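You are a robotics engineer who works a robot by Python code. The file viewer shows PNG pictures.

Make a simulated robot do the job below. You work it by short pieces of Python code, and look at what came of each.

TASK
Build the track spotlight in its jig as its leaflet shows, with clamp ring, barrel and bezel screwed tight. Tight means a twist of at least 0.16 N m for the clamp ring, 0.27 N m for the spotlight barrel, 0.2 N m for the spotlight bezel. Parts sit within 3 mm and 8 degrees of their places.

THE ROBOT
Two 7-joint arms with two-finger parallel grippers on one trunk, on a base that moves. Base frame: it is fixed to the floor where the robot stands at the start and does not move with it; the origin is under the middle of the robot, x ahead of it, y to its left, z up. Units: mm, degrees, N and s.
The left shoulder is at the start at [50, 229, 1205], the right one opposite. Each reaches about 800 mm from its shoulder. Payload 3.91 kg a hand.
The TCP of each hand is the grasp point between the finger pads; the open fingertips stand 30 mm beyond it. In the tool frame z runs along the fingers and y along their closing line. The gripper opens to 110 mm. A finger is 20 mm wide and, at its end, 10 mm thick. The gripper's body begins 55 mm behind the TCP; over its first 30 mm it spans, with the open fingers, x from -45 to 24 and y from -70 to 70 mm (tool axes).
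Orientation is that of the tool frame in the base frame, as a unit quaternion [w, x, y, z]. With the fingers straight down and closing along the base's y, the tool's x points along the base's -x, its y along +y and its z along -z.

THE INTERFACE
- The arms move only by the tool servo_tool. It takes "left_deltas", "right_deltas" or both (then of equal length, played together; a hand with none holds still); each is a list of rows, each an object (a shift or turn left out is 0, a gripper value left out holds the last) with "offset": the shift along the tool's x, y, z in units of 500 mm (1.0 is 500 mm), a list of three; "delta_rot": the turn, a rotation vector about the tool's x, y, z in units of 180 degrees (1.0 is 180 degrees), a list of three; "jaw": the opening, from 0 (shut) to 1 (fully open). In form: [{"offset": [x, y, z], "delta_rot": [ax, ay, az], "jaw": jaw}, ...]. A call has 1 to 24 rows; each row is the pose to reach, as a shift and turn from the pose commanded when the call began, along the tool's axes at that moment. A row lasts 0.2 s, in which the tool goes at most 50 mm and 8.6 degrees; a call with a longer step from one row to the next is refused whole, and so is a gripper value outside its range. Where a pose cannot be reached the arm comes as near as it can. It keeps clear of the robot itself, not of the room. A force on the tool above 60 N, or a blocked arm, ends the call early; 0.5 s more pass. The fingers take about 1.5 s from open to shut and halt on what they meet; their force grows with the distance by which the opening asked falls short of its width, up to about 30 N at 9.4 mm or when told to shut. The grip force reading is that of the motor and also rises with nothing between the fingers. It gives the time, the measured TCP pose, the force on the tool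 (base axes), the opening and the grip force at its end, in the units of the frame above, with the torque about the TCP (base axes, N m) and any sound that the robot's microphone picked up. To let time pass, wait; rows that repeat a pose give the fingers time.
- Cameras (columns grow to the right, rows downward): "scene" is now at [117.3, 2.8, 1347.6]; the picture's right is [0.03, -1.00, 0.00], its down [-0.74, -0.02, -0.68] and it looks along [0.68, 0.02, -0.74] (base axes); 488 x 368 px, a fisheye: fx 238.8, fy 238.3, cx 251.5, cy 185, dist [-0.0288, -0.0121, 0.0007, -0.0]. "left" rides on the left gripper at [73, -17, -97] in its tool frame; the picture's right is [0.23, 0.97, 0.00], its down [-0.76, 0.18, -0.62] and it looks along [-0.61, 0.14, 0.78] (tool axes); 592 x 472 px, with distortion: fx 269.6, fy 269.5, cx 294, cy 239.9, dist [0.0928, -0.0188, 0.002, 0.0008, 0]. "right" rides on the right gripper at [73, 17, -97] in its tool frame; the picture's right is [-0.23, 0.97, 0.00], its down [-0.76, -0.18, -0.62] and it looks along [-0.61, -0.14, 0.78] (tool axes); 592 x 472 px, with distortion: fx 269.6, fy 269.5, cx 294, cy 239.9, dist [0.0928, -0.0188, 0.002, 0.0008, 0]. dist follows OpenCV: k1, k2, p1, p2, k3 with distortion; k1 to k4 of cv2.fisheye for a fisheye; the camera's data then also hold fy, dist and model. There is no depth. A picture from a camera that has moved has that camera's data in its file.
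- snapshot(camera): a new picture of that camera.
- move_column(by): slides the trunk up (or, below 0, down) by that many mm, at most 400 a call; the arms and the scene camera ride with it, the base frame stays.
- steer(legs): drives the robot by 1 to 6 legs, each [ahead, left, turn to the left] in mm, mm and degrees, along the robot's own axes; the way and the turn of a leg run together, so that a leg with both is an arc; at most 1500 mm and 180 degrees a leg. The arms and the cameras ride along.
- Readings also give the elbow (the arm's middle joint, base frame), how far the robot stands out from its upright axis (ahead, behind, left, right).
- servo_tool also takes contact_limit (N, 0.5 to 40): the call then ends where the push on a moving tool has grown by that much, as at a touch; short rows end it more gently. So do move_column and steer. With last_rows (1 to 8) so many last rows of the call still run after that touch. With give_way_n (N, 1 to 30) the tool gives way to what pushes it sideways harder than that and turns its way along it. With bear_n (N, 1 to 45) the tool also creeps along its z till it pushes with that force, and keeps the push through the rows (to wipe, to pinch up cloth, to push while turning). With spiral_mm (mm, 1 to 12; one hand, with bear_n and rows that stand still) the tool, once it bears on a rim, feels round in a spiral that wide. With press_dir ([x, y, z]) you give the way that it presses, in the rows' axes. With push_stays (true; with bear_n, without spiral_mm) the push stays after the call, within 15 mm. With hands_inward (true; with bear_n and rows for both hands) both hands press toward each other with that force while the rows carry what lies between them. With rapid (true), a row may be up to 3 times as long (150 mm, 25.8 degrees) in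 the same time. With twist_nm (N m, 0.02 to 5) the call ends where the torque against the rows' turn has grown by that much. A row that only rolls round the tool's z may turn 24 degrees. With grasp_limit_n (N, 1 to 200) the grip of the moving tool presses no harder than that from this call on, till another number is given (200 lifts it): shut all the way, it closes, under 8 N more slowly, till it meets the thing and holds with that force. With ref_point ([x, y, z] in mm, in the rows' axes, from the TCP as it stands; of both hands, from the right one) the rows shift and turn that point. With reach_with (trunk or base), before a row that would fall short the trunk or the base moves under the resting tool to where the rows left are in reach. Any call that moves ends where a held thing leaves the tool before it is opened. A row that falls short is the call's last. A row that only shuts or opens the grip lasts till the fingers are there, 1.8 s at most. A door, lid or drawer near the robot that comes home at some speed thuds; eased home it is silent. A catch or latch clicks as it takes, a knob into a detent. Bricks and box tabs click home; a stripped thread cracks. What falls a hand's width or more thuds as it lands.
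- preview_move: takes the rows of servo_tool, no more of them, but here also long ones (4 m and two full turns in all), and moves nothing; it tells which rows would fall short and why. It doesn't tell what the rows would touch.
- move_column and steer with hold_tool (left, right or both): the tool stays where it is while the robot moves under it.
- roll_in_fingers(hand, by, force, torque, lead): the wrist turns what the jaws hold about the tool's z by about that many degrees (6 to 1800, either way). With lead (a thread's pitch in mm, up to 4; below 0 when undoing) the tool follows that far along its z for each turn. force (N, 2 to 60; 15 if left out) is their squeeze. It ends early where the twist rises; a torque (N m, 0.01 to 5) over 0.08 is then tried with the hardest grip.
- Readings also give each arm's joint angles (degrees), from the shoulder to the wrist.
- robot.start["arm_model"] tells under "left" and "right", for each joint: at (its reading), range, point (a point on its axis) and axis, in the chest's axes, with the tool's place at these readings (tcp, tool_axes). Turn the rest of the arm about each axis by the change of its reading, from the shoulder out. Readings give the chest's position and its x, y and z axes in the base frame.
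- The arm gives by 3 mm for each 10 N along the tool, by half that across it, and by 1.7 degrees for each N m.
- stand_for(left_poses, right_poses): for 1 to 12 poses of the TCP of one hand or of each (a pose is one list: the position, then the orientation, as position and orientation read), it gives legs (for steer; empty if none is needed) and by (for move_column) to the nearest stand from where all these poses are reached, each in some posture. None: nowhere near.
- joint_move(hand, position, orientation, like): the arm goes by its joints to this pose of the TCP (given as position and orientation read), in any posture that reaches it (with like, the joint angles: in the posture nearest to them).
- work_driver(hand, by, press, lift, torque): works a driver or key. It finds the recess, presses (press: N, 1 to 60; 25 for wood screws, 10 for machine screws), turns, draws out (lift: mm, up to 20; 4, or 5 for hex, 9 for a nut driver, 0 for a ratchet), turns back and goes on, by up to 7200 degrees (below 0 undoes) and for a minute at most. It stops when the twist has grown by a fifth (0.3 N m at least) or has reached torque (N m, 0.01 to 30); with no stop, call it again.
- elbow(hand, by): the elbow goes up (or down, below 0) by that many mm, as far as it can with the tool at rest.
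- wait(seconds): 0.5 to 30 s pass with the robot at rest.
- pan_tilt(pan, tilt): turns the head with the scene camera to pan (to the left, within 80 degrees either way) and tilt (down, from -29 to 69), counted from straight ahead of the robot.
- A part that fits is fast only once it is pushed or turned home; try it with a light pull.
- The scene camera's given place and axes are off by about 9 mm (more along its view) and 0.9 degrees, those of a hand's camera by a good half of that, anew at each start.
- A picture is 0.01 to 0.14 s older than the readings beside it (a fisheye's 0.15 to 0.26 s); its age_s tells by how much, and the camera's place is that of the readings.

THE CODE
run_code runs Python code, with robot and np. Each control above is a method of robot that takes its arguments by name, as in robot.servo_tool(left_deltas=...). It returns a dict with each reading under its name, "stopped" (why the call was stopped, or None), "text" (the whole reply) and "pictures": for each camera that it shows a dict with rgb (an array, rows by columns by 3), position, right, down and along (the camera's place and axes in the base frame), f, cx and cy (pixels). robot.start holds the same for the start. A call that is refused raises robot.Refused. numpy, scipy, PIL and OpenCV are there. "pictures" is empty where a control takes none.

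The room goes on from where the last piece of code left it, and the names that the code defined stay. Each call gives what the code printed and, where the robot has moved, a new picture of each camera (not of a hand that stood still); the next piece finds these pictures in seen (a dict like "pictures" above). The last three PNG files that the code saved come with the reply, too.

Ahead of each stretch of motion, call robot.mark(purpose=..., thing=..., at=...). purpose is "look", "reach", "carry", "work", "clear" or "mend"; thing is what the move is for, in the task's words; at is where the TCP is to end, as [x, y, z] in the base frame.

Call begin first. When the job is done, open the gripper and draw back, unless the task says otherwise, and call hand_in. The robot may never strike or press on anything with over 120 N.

Request:
begin()

```text
The code runs in /workdir/runs/start0.
time_s: 0.0
left_position: [335.1, 110.7, 1096.1]
left_orientation: [-0.001, 0.0, 1.0, 0.0]
left_ft_force: [0.4, 0.7, -0.2]
left_wrist_torque: [-0.02, 0.04, -0.01]
left_width: 110.2
left_gripper_force: 0.0
left_joint angles: [90.4, 37.1, -73.5, 124.6, -80.0, 103.5, -91.2]
left_elbow: [309.1, 399.3, 1213.8]
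right_position: [361.9, -205.7, 1070.4]
right_orientation: [0.0, 0.0, 1.0, 0.0]
right_ft_force: [0.1, 0.5, 0.3]
right_wrist_torque: [-0.02, 0.03, 0.0]
right_width: 109.8
right_gripper_force: 0.0
right_joint angles: [74.8, 52.6, -60.7, 124.8, -87.9, 109.2, -109.8]
right_elbow: [246.3, -465.4, 1159.7]
trunk travel left (down, up): [-425.0, 78.0]
robot x, y, heading: [1.8, -0.7, -0.1]
stands out: [407.0, 295.0, 466.0, 533.0]
chest position: [-0.4, -0.4, 1204.4]
chest axes: [[1.0, 0.0, 0.0], [0.0, 1.0, 0.0], [0.0, 0.0, 1.0]]
head pan, tilt: [1.8, 47.4]
at 0 s; pictures: scene, right, left
```

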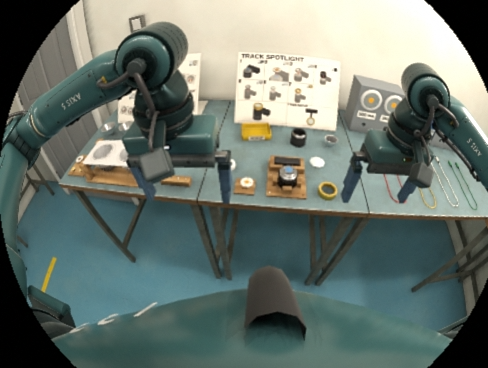

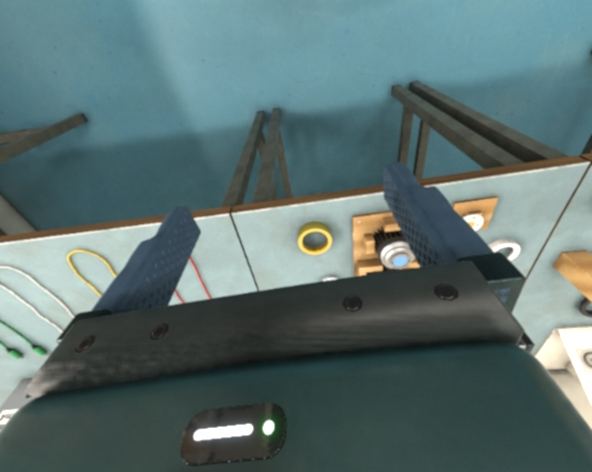

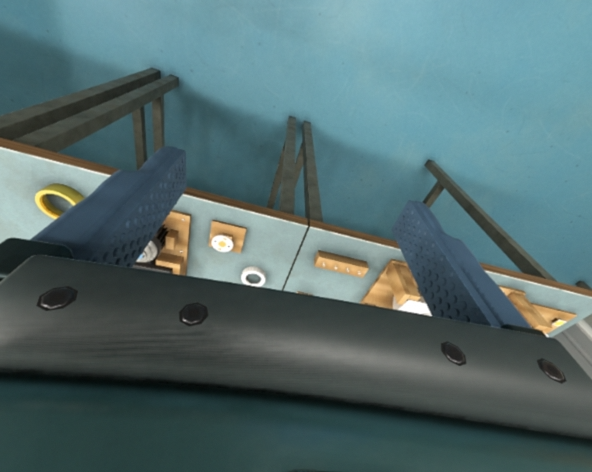

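```python
from PIL import Image
import cv2, os
print(os.getcwd())
print(robot.start.keys())
print(robot.start['arm_model'])
P=robot.start['pictures']
for k,v in P.items():
    print(k,{a:b for a,b in v.items() if a!='rgb'})
im=P['scene']['rgb']
def crop(im,x0,y0,x1,y1,s,name):
    c=cv2.resize(np.ascontiguousarray(im[y0:y1,x0:x1]),None,fx=s,fy=s,interpolation=cv2.INTER_CUBIC)
    Image.fromarray(c).save(name)
crop(im,220,40,360,140,8,'a.png')
crop(im,215,110,365,210,8,'b.png')
```

```text
/workdir/runs/start0
dict_keys(['stopped', 'text', 'time_s', 'left_position', 'left_orientation', 'left_ft_force', 'left_wrist_torque', 'left_width', 'left_gripper_force', 'left_joint angles', 'left_elbow', 'right_position', 'right_orientation', 'right_ft_force', 'right_wrist_torque', 'right_width', 'right_gripper_force', 'right_joint angles', 'right_elbow', 'trunk travel left (down, up)', 'robot x, y, heading', 'stands out', 'chest position', 'chest axes', 'head pan, tilt', 'pictures', 'arm_model'])
{'left': {'at': [90.37, 37.09, -73.46, 124.57, -80.03, 103.51, -91.21], 'range': [[-66.0, 170.0], [-23.0, 147.0], [-147.0, 147.0], [2.0, 144.0], [-164.0, 164.0], [-115.0, 115.0], [-172.0, 172.0]], 'point': [[50.0, 164.6, 0.0], [50.0, 229.0, 0.0], [124.2, 285.1, 0.5], [308.8, 400.7, 7.4], [330.6, 308.6, 33.3], [335.0, 110.4, 81.1], [335.0, 110.3, 26.1]], 'axis': [[0.0, -1.0, 0.0], [-0.0065, 0.0, 1.0], [-0.7977, -0.6031, -0.0052], [0.1779, -0.2271, -0.9575], [-0.0219, 0.9719, -0.2346], [0.9997, 0.0224, -0.0004], [0.0004, 0.001, 1.0]], 'slides': [False, False, False, False, False, False, False], 'tcp': [335.0, 110.2, -108.9], 'tool_axes': [[-1.0, -0.0013, 0.0004], [-0.0013, 1.0, -0.001], [-0.0004, -0.001, -1.0]]}, 'right': {'at': [74.79, 52.64, -60.7, 124.8, -87.88, 109.23, -109.84], 'range':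 [[-66.0, 170.0], [-23.0, 147.0], [-147.0, 147.0], [2.0, 144.0], [-164.0, 164.0], [-115.0, 115.0], [-172.0, 172.0]], 'point': [[50.0, -164.6, 0.0], [50.0, -229.0, 0.0], [104.5, -302.9, -14.8], [247.5, -464.8, -43.6], [296.9, -386.6, -11.2], [362.3, -205.4, 55.9], [362.3, -205.4, 0.9]], 'axis': [[0.0, -1.0, 0.0], [-0.2624, 0.0, -0.9649], [0.5855, -0.7949, -0.1592], [-0.1465, -0.297, 0.9436], [0.3206, 0.8881, 0.3293], [-0.9406, 0.3395, 0.0], [0.0, 0.0, -1.0]], 'slides': [False, False, False, False, False, False, False], 'tcp': [362.3, -205.4, -134.1], 'tool_axes': [[-1.0, 0.0, 0.0], [0.0, 1.0, 0.0], [0.0, 0.0, -1.0]]}}
scene {'position': array([ 117.3,    2.8, 1347.6]), 'right': array([ 0.0317, -0.9995,  0.    ]), 'down': array([-0.7352, -0.0233, -0.6774]), 'along': array([ 0.6771,  0.0215, -0.7356]), 'f': 238.8, 'cx': 251.5, 'cy': 185.0, 'fy': 238.3, 'dist': array([-0.0288, -0.0121,  0.0007, -0.    ]), 'model': 'fisheye', 'age_s': 0.224}
right {'position': array([ 288.8, -188.8, 1169.2]), 'right': array([2.291e-01, 9.734e-01, 2.000e-04]), 'down': array([ 0.7608, -0.1791,  0.6237]), 'along': array([ 0.6072, -0.1427, -0.7817]), 'f': 269.6, 'cx': 294.0, 'cy': 239.9, 'fy': 269.5, 'dist': array([ 0.0928, -0.0188,  0.002 ,  0.0008,  0.    ]), 'model': 'radial', 'age_s': 0.031}
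left {'position': array([ 261.8,   92.2, 1193.4]), 'right': array([-2.278e-01,  9.737e-01,  3.000e-04]), 'down': array([0.7625, 0.1783, 0.6219]), 'along': array([ 0.6055,  0.1419, -0.783 ]), 'f': 269.6, 'cx': 294.0, 'cy': 239.9, 'fy': 269.5, 'dist': array([ 0.0928, -0.0188,  0.002 ,  0.0008,  0.    ]), 'model': 'radial', 'age_s': 0.018}
at 0 s; pictures: a.png, b.png
```

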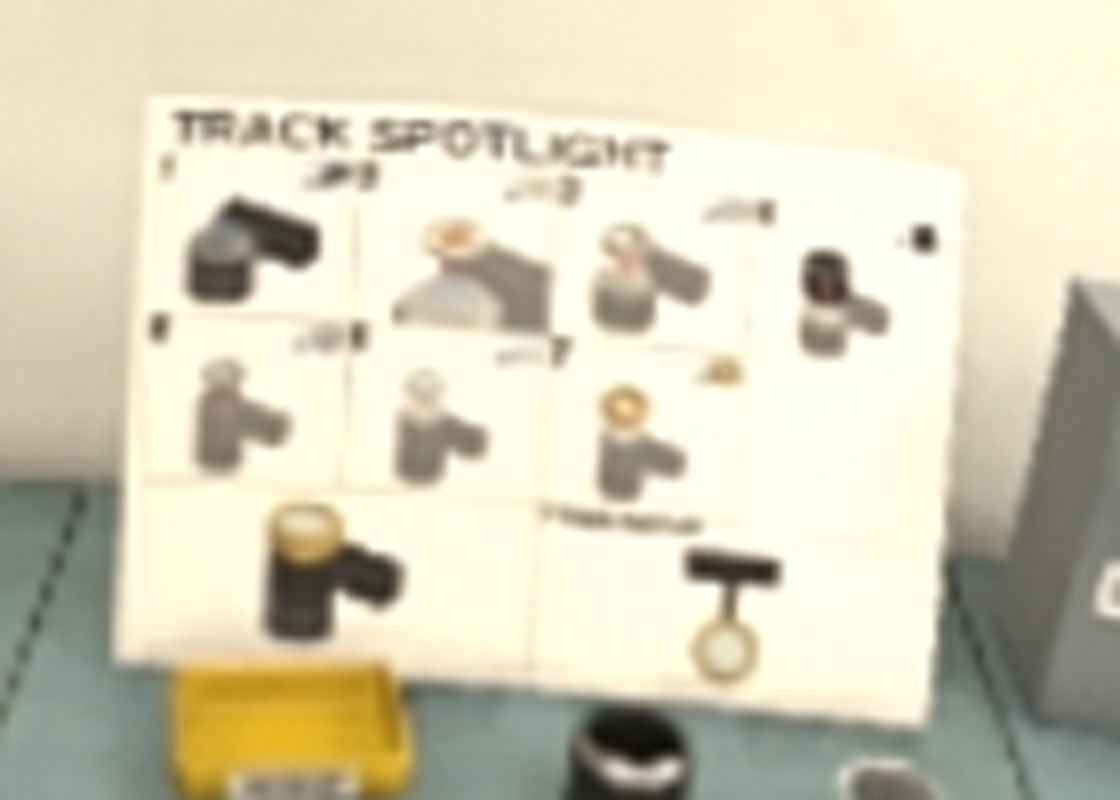

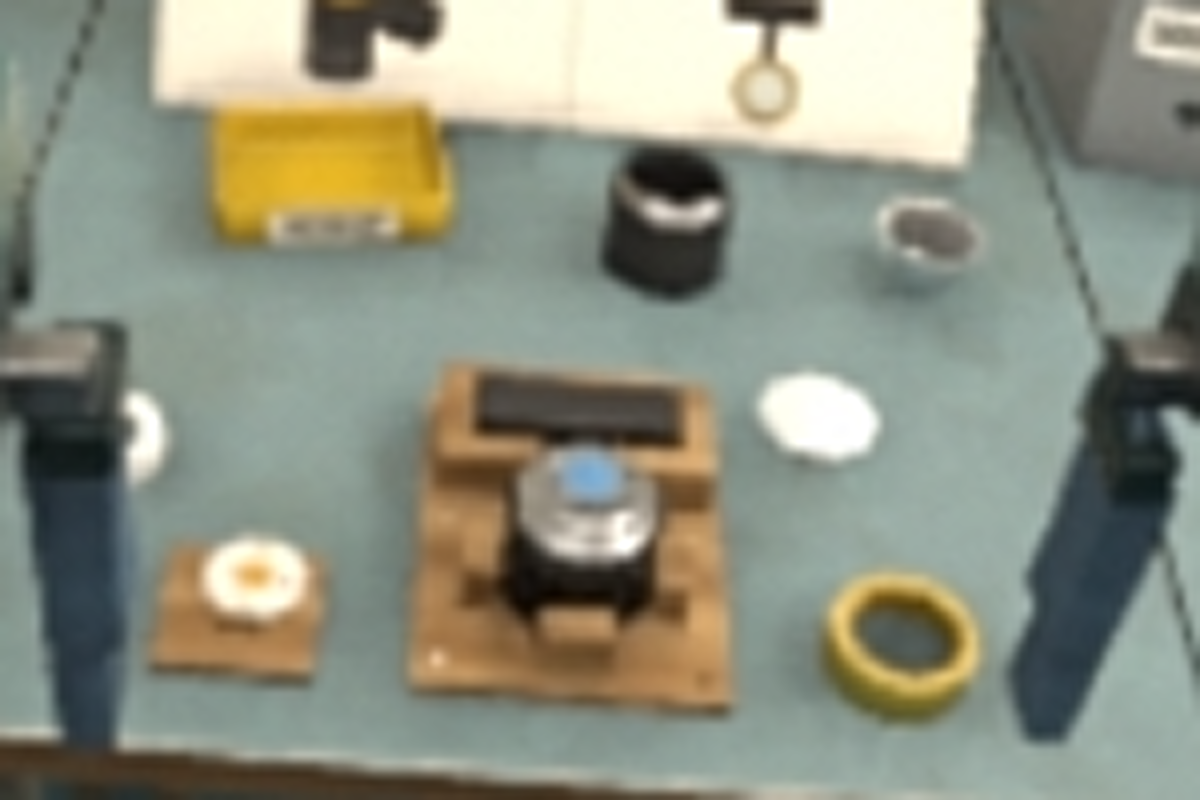

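```python
from scipy.spatial.transform import Rotation as Rot
def K(p): return np.array([[p['f'],0,p['cx']],[0,p.get('fy',p['f']),p['cy']],[0,0,1.]])
def CR(p): return np.array([p['right'],p['down'],p['along']]).T
def ray(p,u,v):
    pt=np.array([[[u,v]]],float)
    if p['model']=='fisheye': n=cv2.fisheye.undistortPoints(pt,K(p),np.array(p['dist'],float))
    else: n=cv2.undistortPointsIter(pt,K(p),np.array(p['dist'],float),None,None,(3,50,1e-9))
    d=CR(p)@np.array([n[0,0,0],n[0,0,1],1.]); return np.array(p['position'],float),d/np.linalg.norm(d)
def proj(p,X):
    X=np.atleast_2d(np.array(X,float)); c=(X-p['position'])@CR(p)
    if p['model']=='fisheye': uv,_=cv2.fisheye.projectPoints(c[None],np.zeros(3),np.zeros(3),K(p),np.array(p['dist'],float))
    else: uv,_=cv2.projectPoints(c,np.zeros(3),np.zeros(3),K(p),np.array(p['dist'],float))
    return uv.reshape(-1,2)
def onz(p,u,v,z):
    o,d=ray(p,u,v); return o+d*(z-o[2])/d[2]
def tri(obs):
    A=np.zeros((3,3));b=np.zeros(3);R=[]
    for p,u,v in obs:
        o,d=ray(p,u,v);M=np.eye(3)-np.outer(d,d);A+=M;b+=M@o;R.append((o,M))
    X=np.linalg.solve(A,b); return X,[round(float(np.linalg.norm(M@(X-o))),1) for o,M in R]
np.set_printoptions(precision=1,suppress=True)
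S,L,R=P['scene'],P['left'],P['right']
print('bezel',tri([(S,327.5,189),(R,315,238),(L,58,201)]))
print('led',tri([(S,246.5,181.5),(R,473,222),(L,222,243)]))
print('pad',tri([(S,288.5,169.5),(R,400,260)]))
print('ring',tri([(R,505,250),(L,253,276)]))
crop(R['rgb'],280,180,540,300,5,'a.png')
crop(L['rgb'],20,170,300,310,5,'b.png')
```

```text
bezel (array([ 575.5, -215.4,  815.1]), [16.9, 6.8, 10.8])
led (array([609.6,  33.4, 805.7]), [15.2, 7.2, 8.2])
pad (array([624.3, -91.6, 854.3]), [9.8, 9.8])
ring (array([694.4, 102.8, 785.6]), [0.4, 0.4])
at 0 s; pictures: a.png, b.png
```

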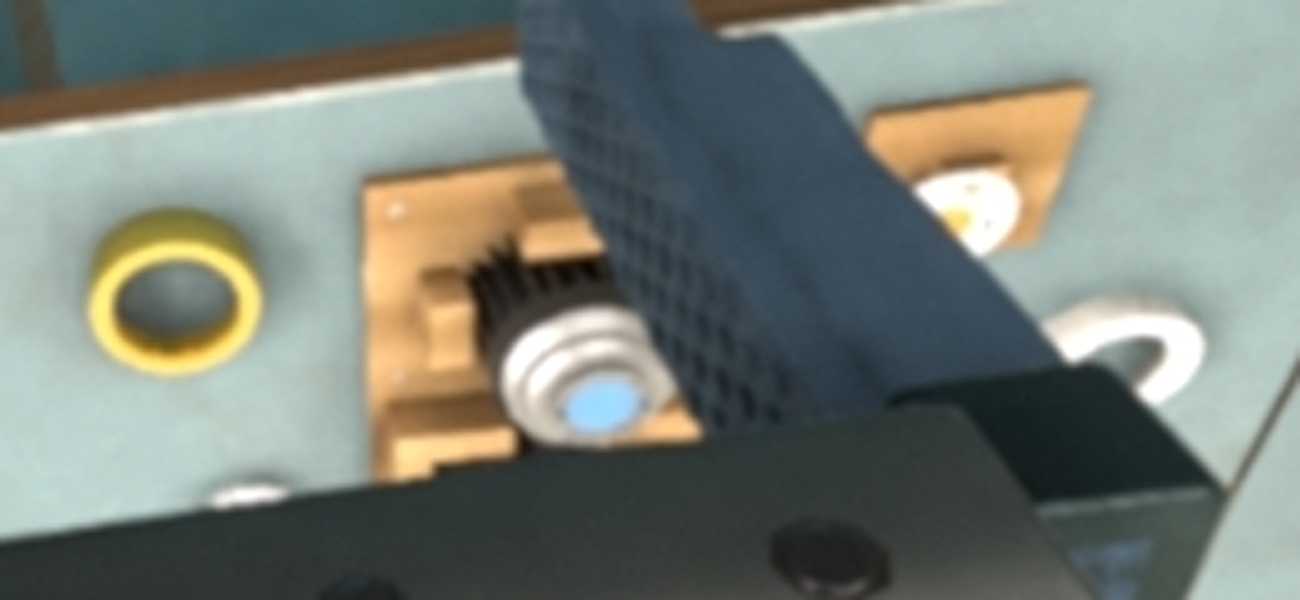

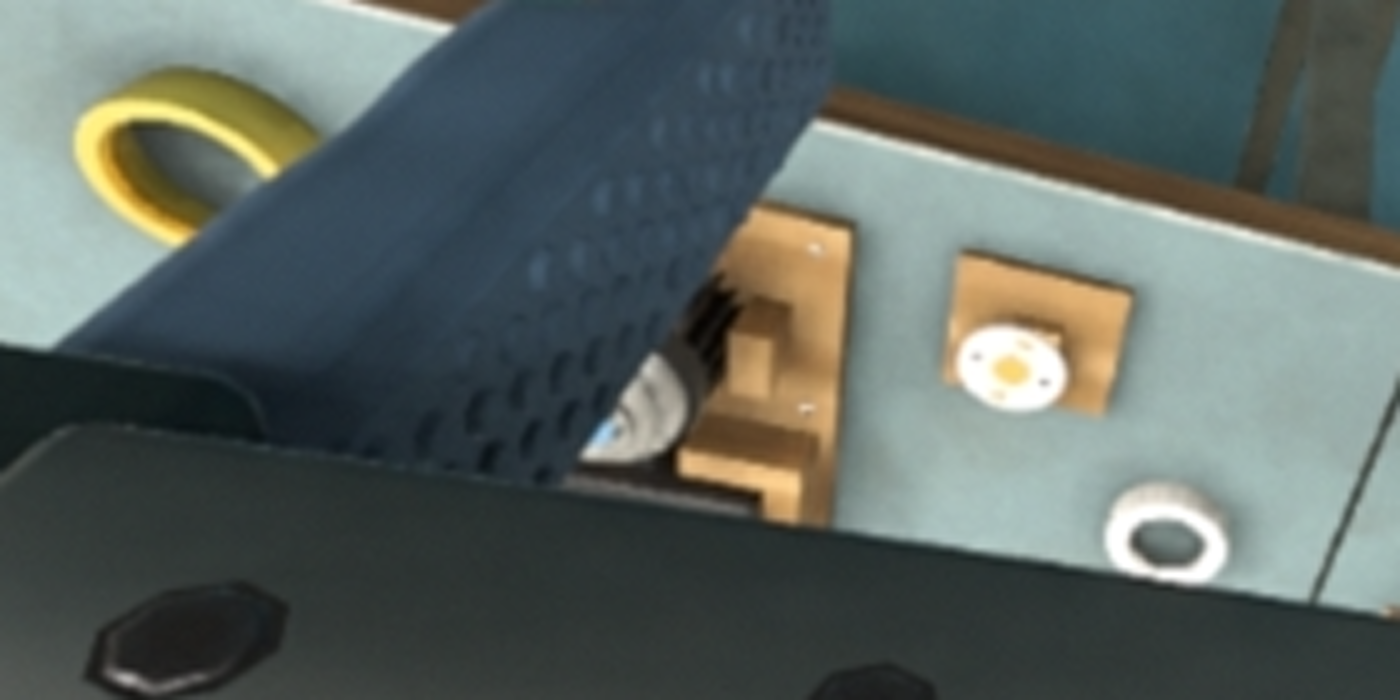

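```python
def snap(cam,n=1):
    ps=[robot.snapshot(camera=cam)['pictures'][cam] for i in range(n)]
    p=dict(ps[-1]); p['rgb']=np.mean([q['rgb'].astype(float) for q in ps],0).round().astype(np.uint8); return p
S=snap('scene',8)
crop(S['rgb'],220,40,360,150,8,'a.png')
for n,(u,v) in dict(barrel=(298,143),refl=(329.5,144),disc=(317,162),bin=(256,140),edge=(290,208),edge2=(230,203),leafL=(235,122),leafR=(336,130),bez=(327.5,192)).items():
    print(n,onz(S,u,v,780))
for u,v in [(230,207),(400,188),(580,157),(10,236)]: print(onz(R,u,v,778))
dn=[0,0,1,0]
print(robot.stand_for(left_poses=[[610,33,830]+dn,[694,103,805]+dn,[624,-90,880]+dn,[624,-90,960]+dn],right_poses=[[800,-140,830]+dn,[800,-260,830]+dn,[575,-215,805]+dn,[624,-90,880]+dn,[624,-90,1000]+dn]))
```

```text
barrel [ 873.  -158.2  780. ]
refl [ 877.8 -291.7  780. ]
disc [ 762.3 -217.3  780. ]
bin [883.8   9.2 780. ]
edge [549.4 -99.1 780. ]
edge2 [563.3  82.3 780. ]
leafL [1017.5  104.5  780. ]
leafR [ 987.2 -348.3  780. ]
bez [ 616.5 -229.6  780. ]
[ 498.9 -348.8  778. ]
[528.5 -72.4 778. ]
[538.7 164.1 778. ]
[ 471.7 -731.7  778. ]
{'stopped': None, 'text': 'legs: [[300.0, -75.0, 0.0]]\nby: -100.0', 'legs': [[300.0, -75.0, 0.0]], 'by': -100.0, 'pictures': {}}
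at 0 s; pictures: scene, a.png
```

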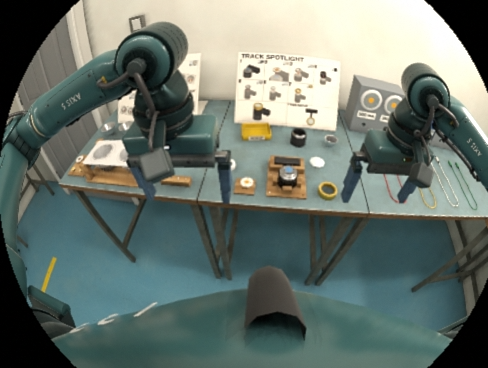

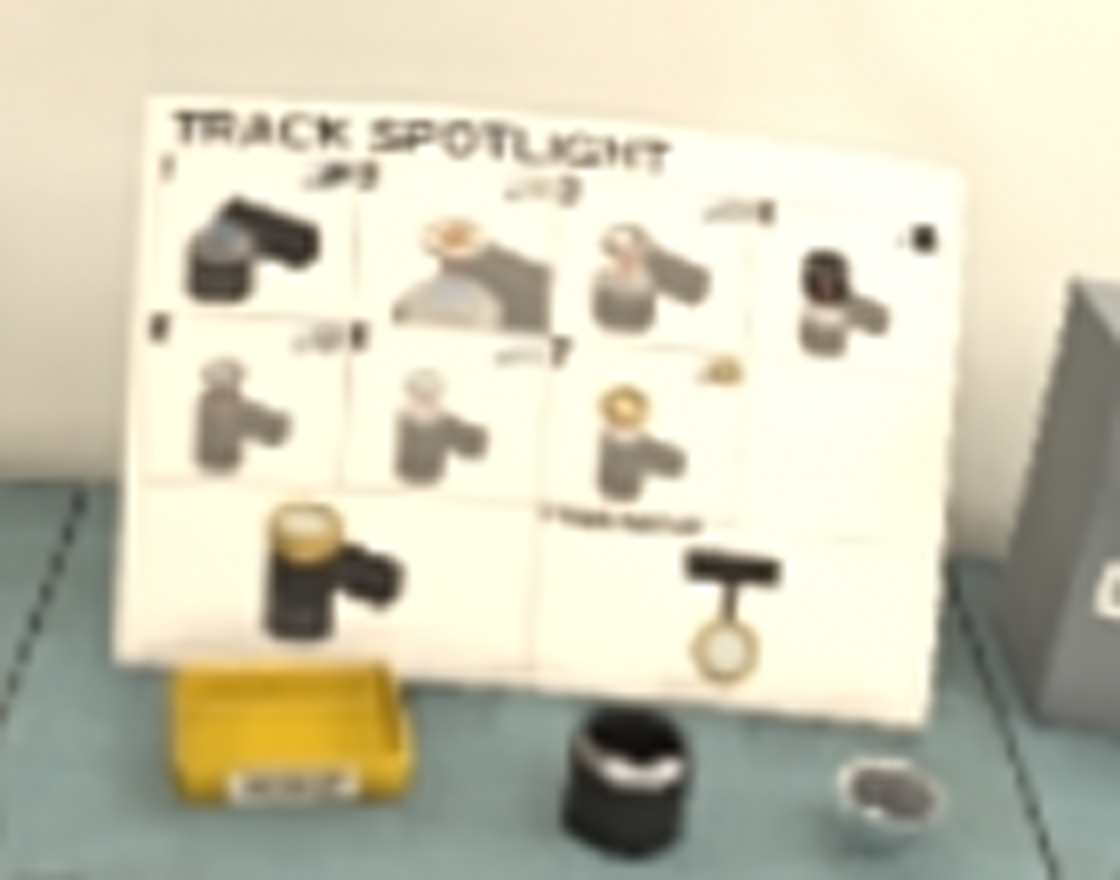

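```python
for u,v in [(262,112),(276,110),(395,90),(415,84),(82,118)]: print('R',onz(R,u,v,0))
for u,v in [(155,73),(172,80),(292,118),(307,123),(430,162)]: print('L',onz(L,u,v,0))
for u,v in [(218,277),(228,279),(305,285),(313,287),(132,260),(414,290)]: print('S',onz(S,u,v,0))
crop(S['rgb'],100,180,480,368,3,'a.png')
crop(R['rgb'],180,40,592,240,3,'b.png')
for lp,rp in [([[610,33,830]+dn,[694,103,805]+dn,[624,-90,880]+dn],[[860,-150,830]+dn,[860,-285,830]+dn,[575,-215,805]+dn,[624,-90,880]+dn,[624,-90,1000]+dn])]:
    print(robot.stand_for(left_poses=lp,right_poses=rp))
```

```text
R [ 534.7 -377.1    0. ]
R [ 540.2 -321.     0. ]
R [582.1 131.4   0. ]
R [580.8 201.4   0. ]
R [  410.5 -1070.1     0. ]
L [ 536.7 -368.2   -0. ]
L [ 543.7 -310.4    0. ]
L [562.8 154.3   0. ]
L [567.3 219.3   0. ]
L [608.9 801.4   0. ]
S [608.2 217.3   0. ]
S [599.3 156.7   0. ]
S [ 565.5 -298.3    0. ]
S [ 550.2 -346.3    0. ]
S [655.6 812.5   0. ]
S [  433.8 -1077.      0. ]
{'stopped': None, 'text': 'legs: [[300.0, -75.0, 0.0], [0.0, 0.0, 15.0]]\nby: 0.0', 'legs': [[300.0, -75.0, 0.0], [0.0, 0.0, 15.0]], 'by': 0.0, 'pictures': {}}
at 0 s; pictures: scene, a.png, b.png
```

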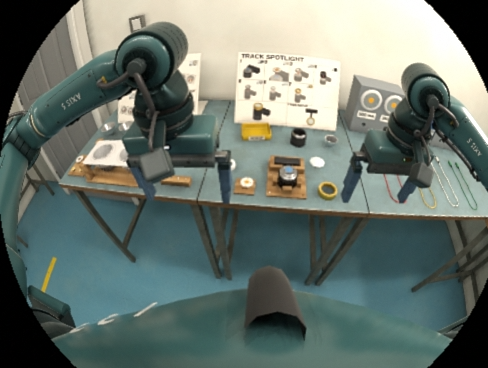

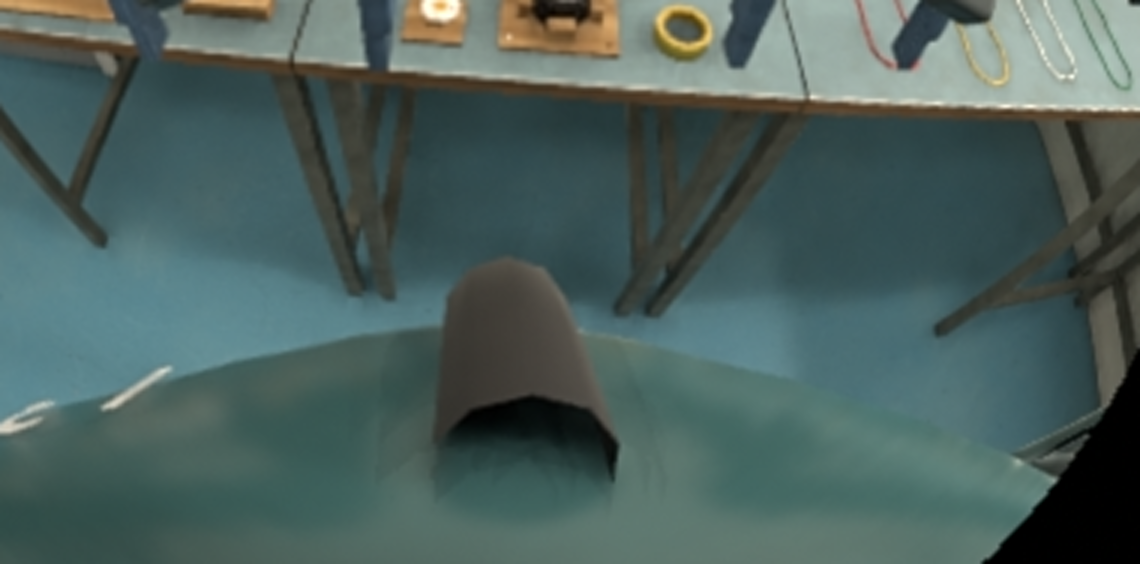

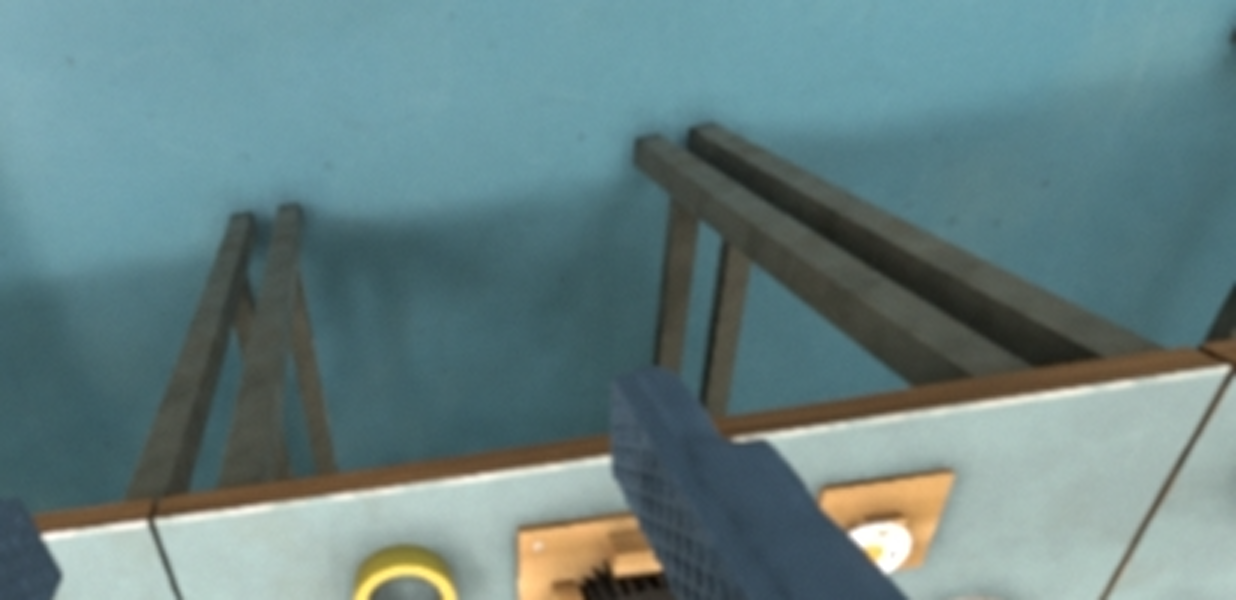

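```python
from scipy.optimize import least_squares
AM=robot.start['arm_model']
def fk(h,q):
    m=AM[h];Rm=np.eye(3);t=np.zeros(3);pts=[]
    for i in range(7):
        a=np.array(m['axis'][i],float);a/=np.linalg.norm(a);p=np.array(m['point'][i],float)
        pts.append(Rm@p+t)
        Ri=Rot.from_rotvec(a*np.radians(q[i]-m['at'][i])).as_matrix()
        t=t+Rm@(p-Ri@p);Rm=Rm@Ri
    return Rm@np.array(m['tcp'])+t,Rm@np.array(m['tool_axes']).T,pts
def Rz(d): return Rot.from_euler('z',d,degrees=True).as_matrix()
def Ry(d): return Rot.from_euler('y',d,degrees=True).as_matrix()
def Rx(d): return Rot.from_euler('x',d,degrees=True).as_matrix()
D0=np.diag([-1.,1,-1])
def ik(h,pos,Rt,chest,head,q0=None):
    C=Rz(head);p=C.T@(np.array(pos,float)-chest);Rr=C.T@Rt
    lo,hi=np.array(AM[h]['range']).T;q0=np.array(AM[h]['at'] if q0 is None else q0)
    def f(q):
        a,b,_=fk(h,q);return np.r_[a-p,300*Rot.from_matrix(b@Rr.T).as_rotvec(),0.003*(q-q0)]
    r=least_squares(f,np.clip(q0,lo+1,hi-1),bounds=(lo,hi));return r.x,np.linalg.norm(r.fun[:6])
print(fk('right',AM['right']['at'])[:2])
for ch in [(240,-70,1205),(240,-70,1105),(240,-70,1060),(260,-70,1105)]:
    print(ch)
    for h,p in [('left',(610,33,830)),('left',(694,103,810)),('left',(624,-90,880)),('right',(850,-150,835)),('right',(855,-285,830)),('right',(575,-215,810)),('right',(624,-90,960)),('right',(624,-90,1020))]:
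        q,e=ik(h,p,D0,np.array(ch,float),-4);print('  ',h,p,q,round(e,1))
```

```text
(array([ 362.3, -205.4, -134.1]), array([[-1.,  0.,  0.],
       [ 0.,  1.,  0.],
       [ 0.,  0., -1.]]))
(240, -70, 1205)
   left (610, 33, 830) [  64.5   38.8  -96.1  111.5 -117.2   77.6  -99.2] 0.0
   left (694, 103, 810) [  65.3   43.2  -94.1   94.9 -110.6   71.2 -120.2] 0.0
   left (624, -90, 880) [  71.2   17.1  -93.6   99.8 -109.4   84.3  -91.8] 0.0
   right (850, -150, 835) [  70.7  -14.5  -67.3    7.5 -119.8   74.  -161.7] 9.5
   right (855, -285, 830) [  70.8    1.7  -78.1   14.7 -105.9   74.3 -170.8] 0.0
   right (575, -215, 810) [  50.1   37.8  -84.1  112.  -126.1   84.3 -109.6] 0.0
   right (624, -90, 960) [  69.5   14.2  -78.   102.5 -108.3  100.4  -99.5] 0.0
   right (624, -90, 1020) [  75.8   13.4  -74.1  103.5 -100.9  105.2  -97.3] 0.0
(240, -70, 1105)
   left (610, 33, 830) [  73.5   41.4  -88.6  120.3 -105.5   88.   -97. ] 0.0
   left (694, 103, 810) [  73.5   47.6  -88.1  104.4 -103.4   82.9 -118.5] 0.0
   left (624, -90, 880) [ 80.6  17.8 -86.4 105.  -98.4  93.  -89.3] 0.0
   right (850, -150, 835) [  79.    -4.9  -78.4   28.4 -106.2   86.2 -151.2] 0.0
   right (855, -285, 830) [  77.2   13.3  -76.6   39.6 -105.9   86.9 -158.8] 0.0
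   right (575, -215, 810) [  58.9   39.5  -77.4  122.1 -114.2   95.6 -105.3] 0.0
   right (624, -90, 960) [ 80.3  12.6 -71.5 102.8 -96.  108.  -96.3] 0.0
   right (624, -90, 1020) [ 87.4  11.2 -67.8 100.1 -88.8 111.8 -95.4] 0.0
(240, -70, 1060)
   left (610, 33, 830) [ 77.8  41.7 -84.6 122.2 -99.2  92.5 -96.1] 0.0
   left (694, 103, 810) [  77.2   48.5  -84.9  106.7  -99.4   88.1 -118. ] 0.0
   left (624, -90, 880) [ 85.1  17.6 -83.  105.4 -93.1  96.6 -88.7] 0.0
   right (850, -150, 835) [  82.8   -3.2  -77.2   32.5 -105.    90.9 -149.3] 0.0
   right (855, -285, 830) [  80.9   14.7  -75.5   42.7 -104.9   91.6 -157.3] 0.0
   right (575, -215, 810) [  63.5   39.3  -73.8  124.6 -107.5  100.2 -103.2] 0.0
   right (624, -90, 960) [ 85.6  11.6 -68.7 101.  -90.5 110.9 -95.5] 0.0
   right (624, -90, 1020) [ 92.8   9.9 -65.4  96.5 -83.9 114.6 -95.5] 0.0
(260, -70, 1105)
   left (610, 33, 830) [  72.8   42.   -89.   124.3 -106.5   88.5  -93.7] 0.0
   left (694, 103, 810) [  72.9   49.5  -88.4  109.1 -104.3   82.9 -115.6] 0.0
   left (624, -90, 880) [ 80.2  17.9 -86.5 108.9 -98.7  93.4 -85.6] 0.0
   right (850, -150, 835) [  77.2    1.7  -78.3   43.1 -106.9   88.2 -143.6] 0.0
   right (855, -285, 830) [  75.5   18.7  -76.2   51.  -106.3   88.3 -153.1] 0.0
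   right (575, -215, 810) [  57.7   40.6  -77.9  126.1 -115.2   96.2 -102.5] 0.0
   right (624, -90, 960) [ 79.8  13.  -71.4 107.  -95.  108.3 -92.4] 0.0
   right (624, -90, 1020) [ 87.2  11.6 -67.6 104.3 -87.2 111.8 -91.4] 0.0
at 0 s; pictures: none, as the robot has not moved
```

```python
robot.mark(purpose="reach",thing="spotlight jig",at=[590,-275,990])
r=robot.steer(legs=[[238,-58,-2]])
print(r['text'])
```

```text
time_s: 2.1
left_position: [573.7, 38.3, 1095.3]
left_orientation: [0.0, 0.017, 1.0, 0.001]
left_ft_force: [-0.4, 1.1, -0.5]
left_wrist_torque: [0.0, 0.01, 0.01]
left_width: 110.2
left_gripper_force: 0.2
left_joint angles: [90.4, 37.1, -73.5, 124.6, -80.0, 103.5, -91.2]
left_elbow: [556.8, 331.0, 1211.7]
right_position: [591.3, -277.0, 1071.3]
right_orientation: [0.0, 0.018, 1.0, 0.0]
right_ft_force: [0.6, 0.4, 0.4]
right_wrist_torque: [0.02, 0.01, 0.0]
right_width: 109.8
right_gripper_force: 0.0
right_joint angles: [74.8, 52.6, -60.7, 124.8, -87.9, 109.2, -109.8]
right_elbow: [466.4, -534.3, 1161.8]
trunk travel left (down, up): [-425.0, 78.0]
robot x, y, heading: [232.3, -60.6, -1.9]
stands out: [408.0, 295.0, 466.0, 533.0]
chest position: [235.6, -60.6, 1204.5]
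chest axes: [[0.9994, -0.0344, -0.0004], [0.0344, 0.9994, 0.0002], [0.0004, -0.0002, 1.0]]
head pan, tilt: [1.8, 47.4]
at 2 s; pictures: scene, right, left
```

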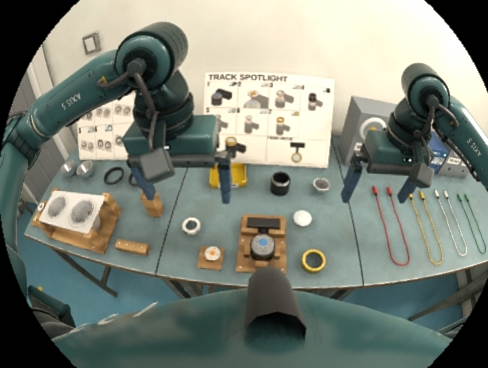

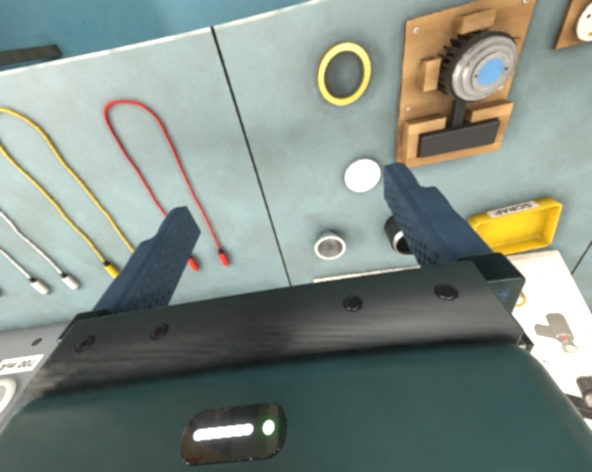

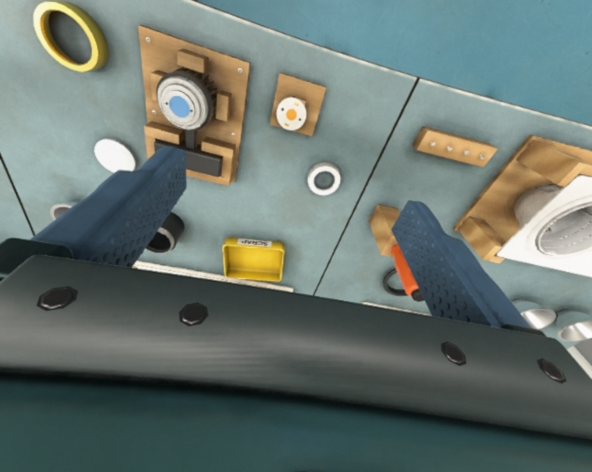

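```python
S0,L0,R0=S,L,R
S1,L1,R1=snap('scene',8),snap('left',6),snap('right',6)
crop(S1['rgb'],200,65,345,175,8,'a.png')
crop(L1['rgb'],130,15,350,205,6,'b.png')
crop(R1['rgb'],300,0,592,270,4,'c.png')
```

```text
at 2 s; pictures: a.png, b.png, c.png
```

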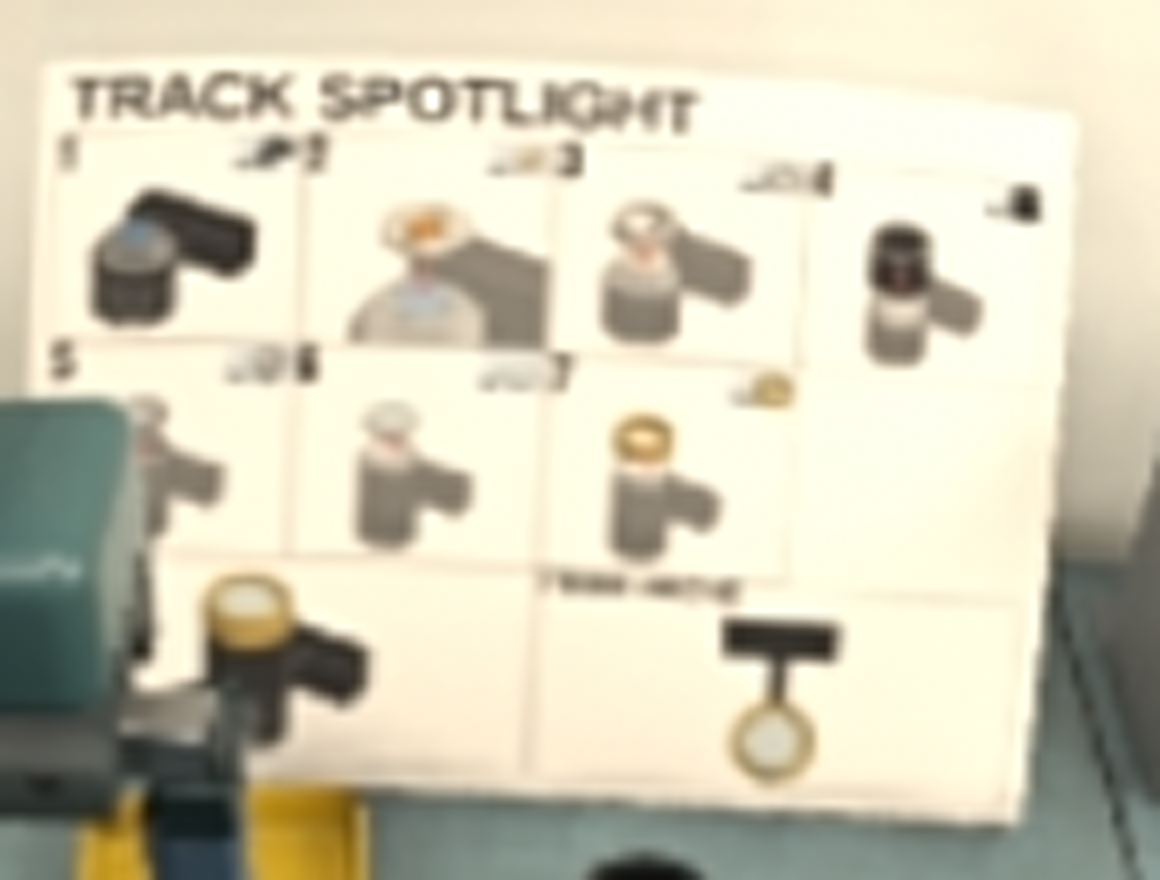

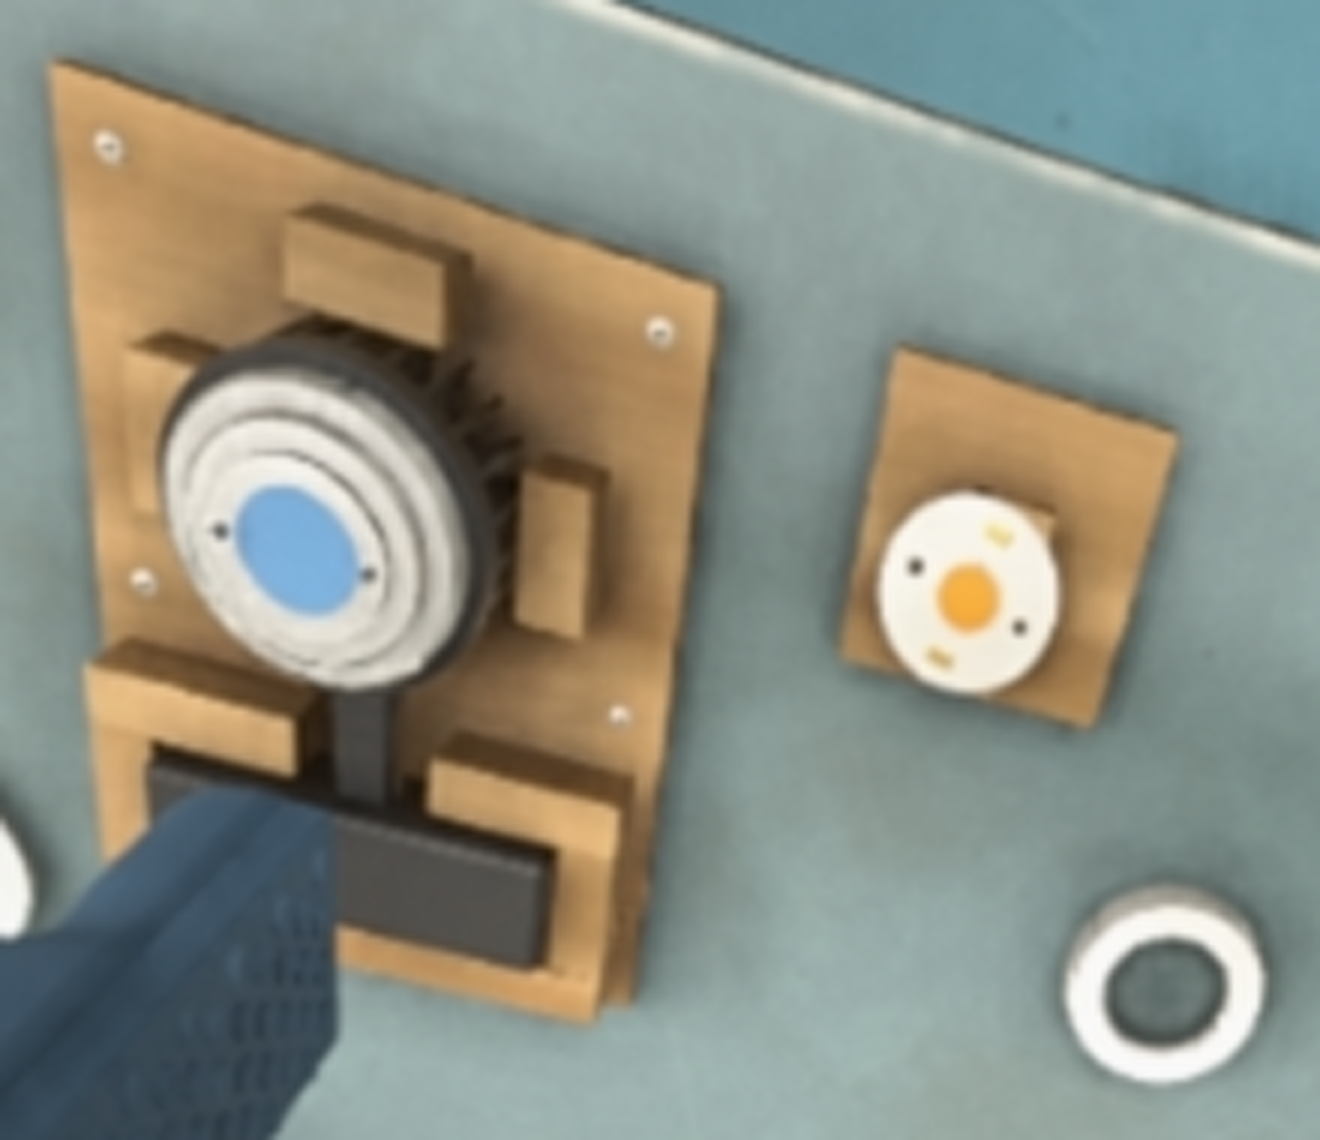

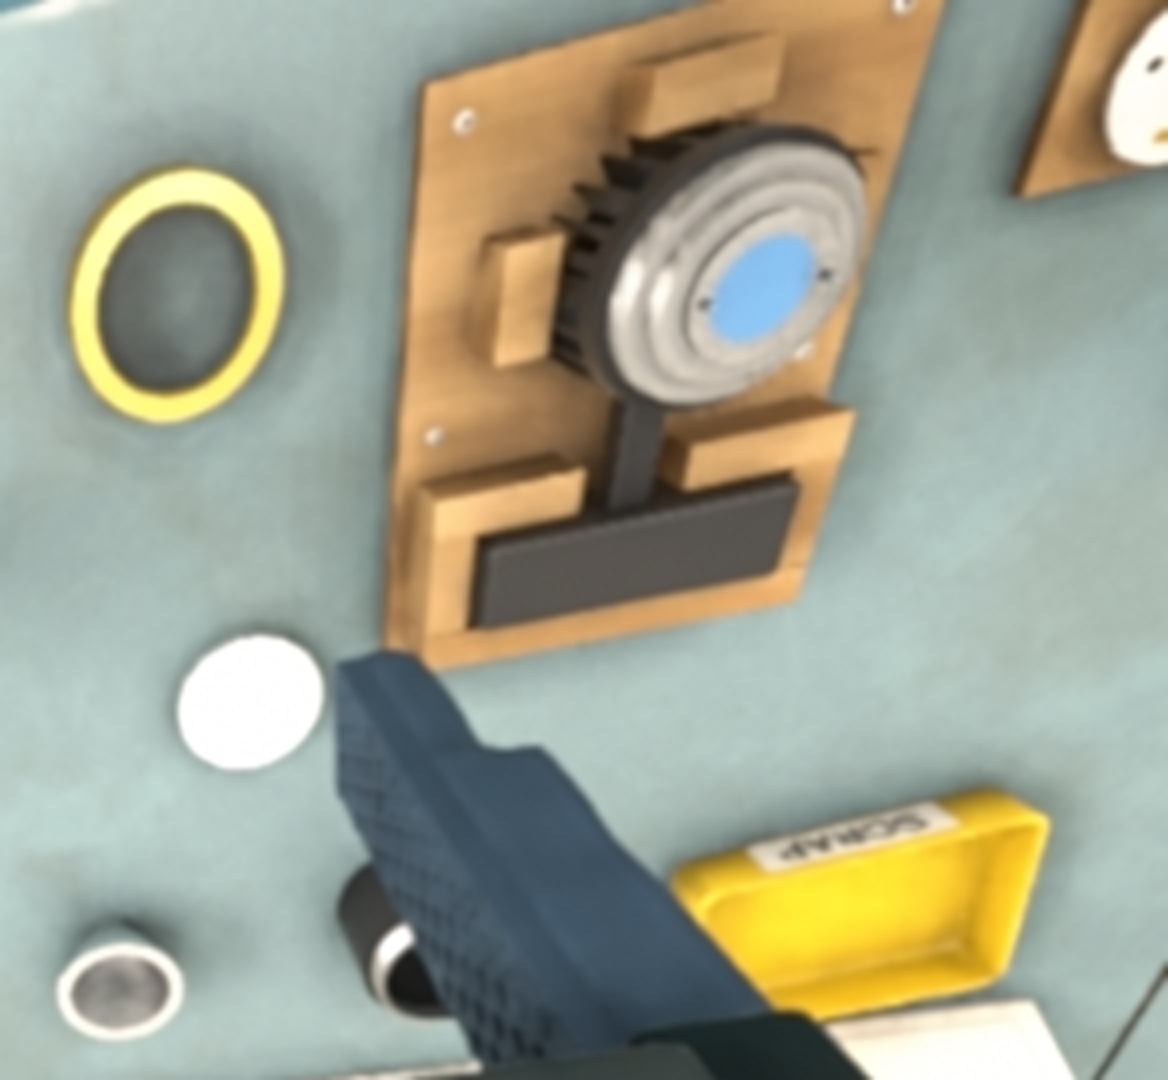

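```python
R0a,L0a=R0,L0
crop(S1['rgb'],170,160,350,290,7,'a.png')
crop(R0['rgb'],340,185,530,285,7,'b.png')
crop(L0['rgb'],150,195,290,300,9,'c.png')
```

```text
at 2 s; pictures: a.png, b.png, c.png
```

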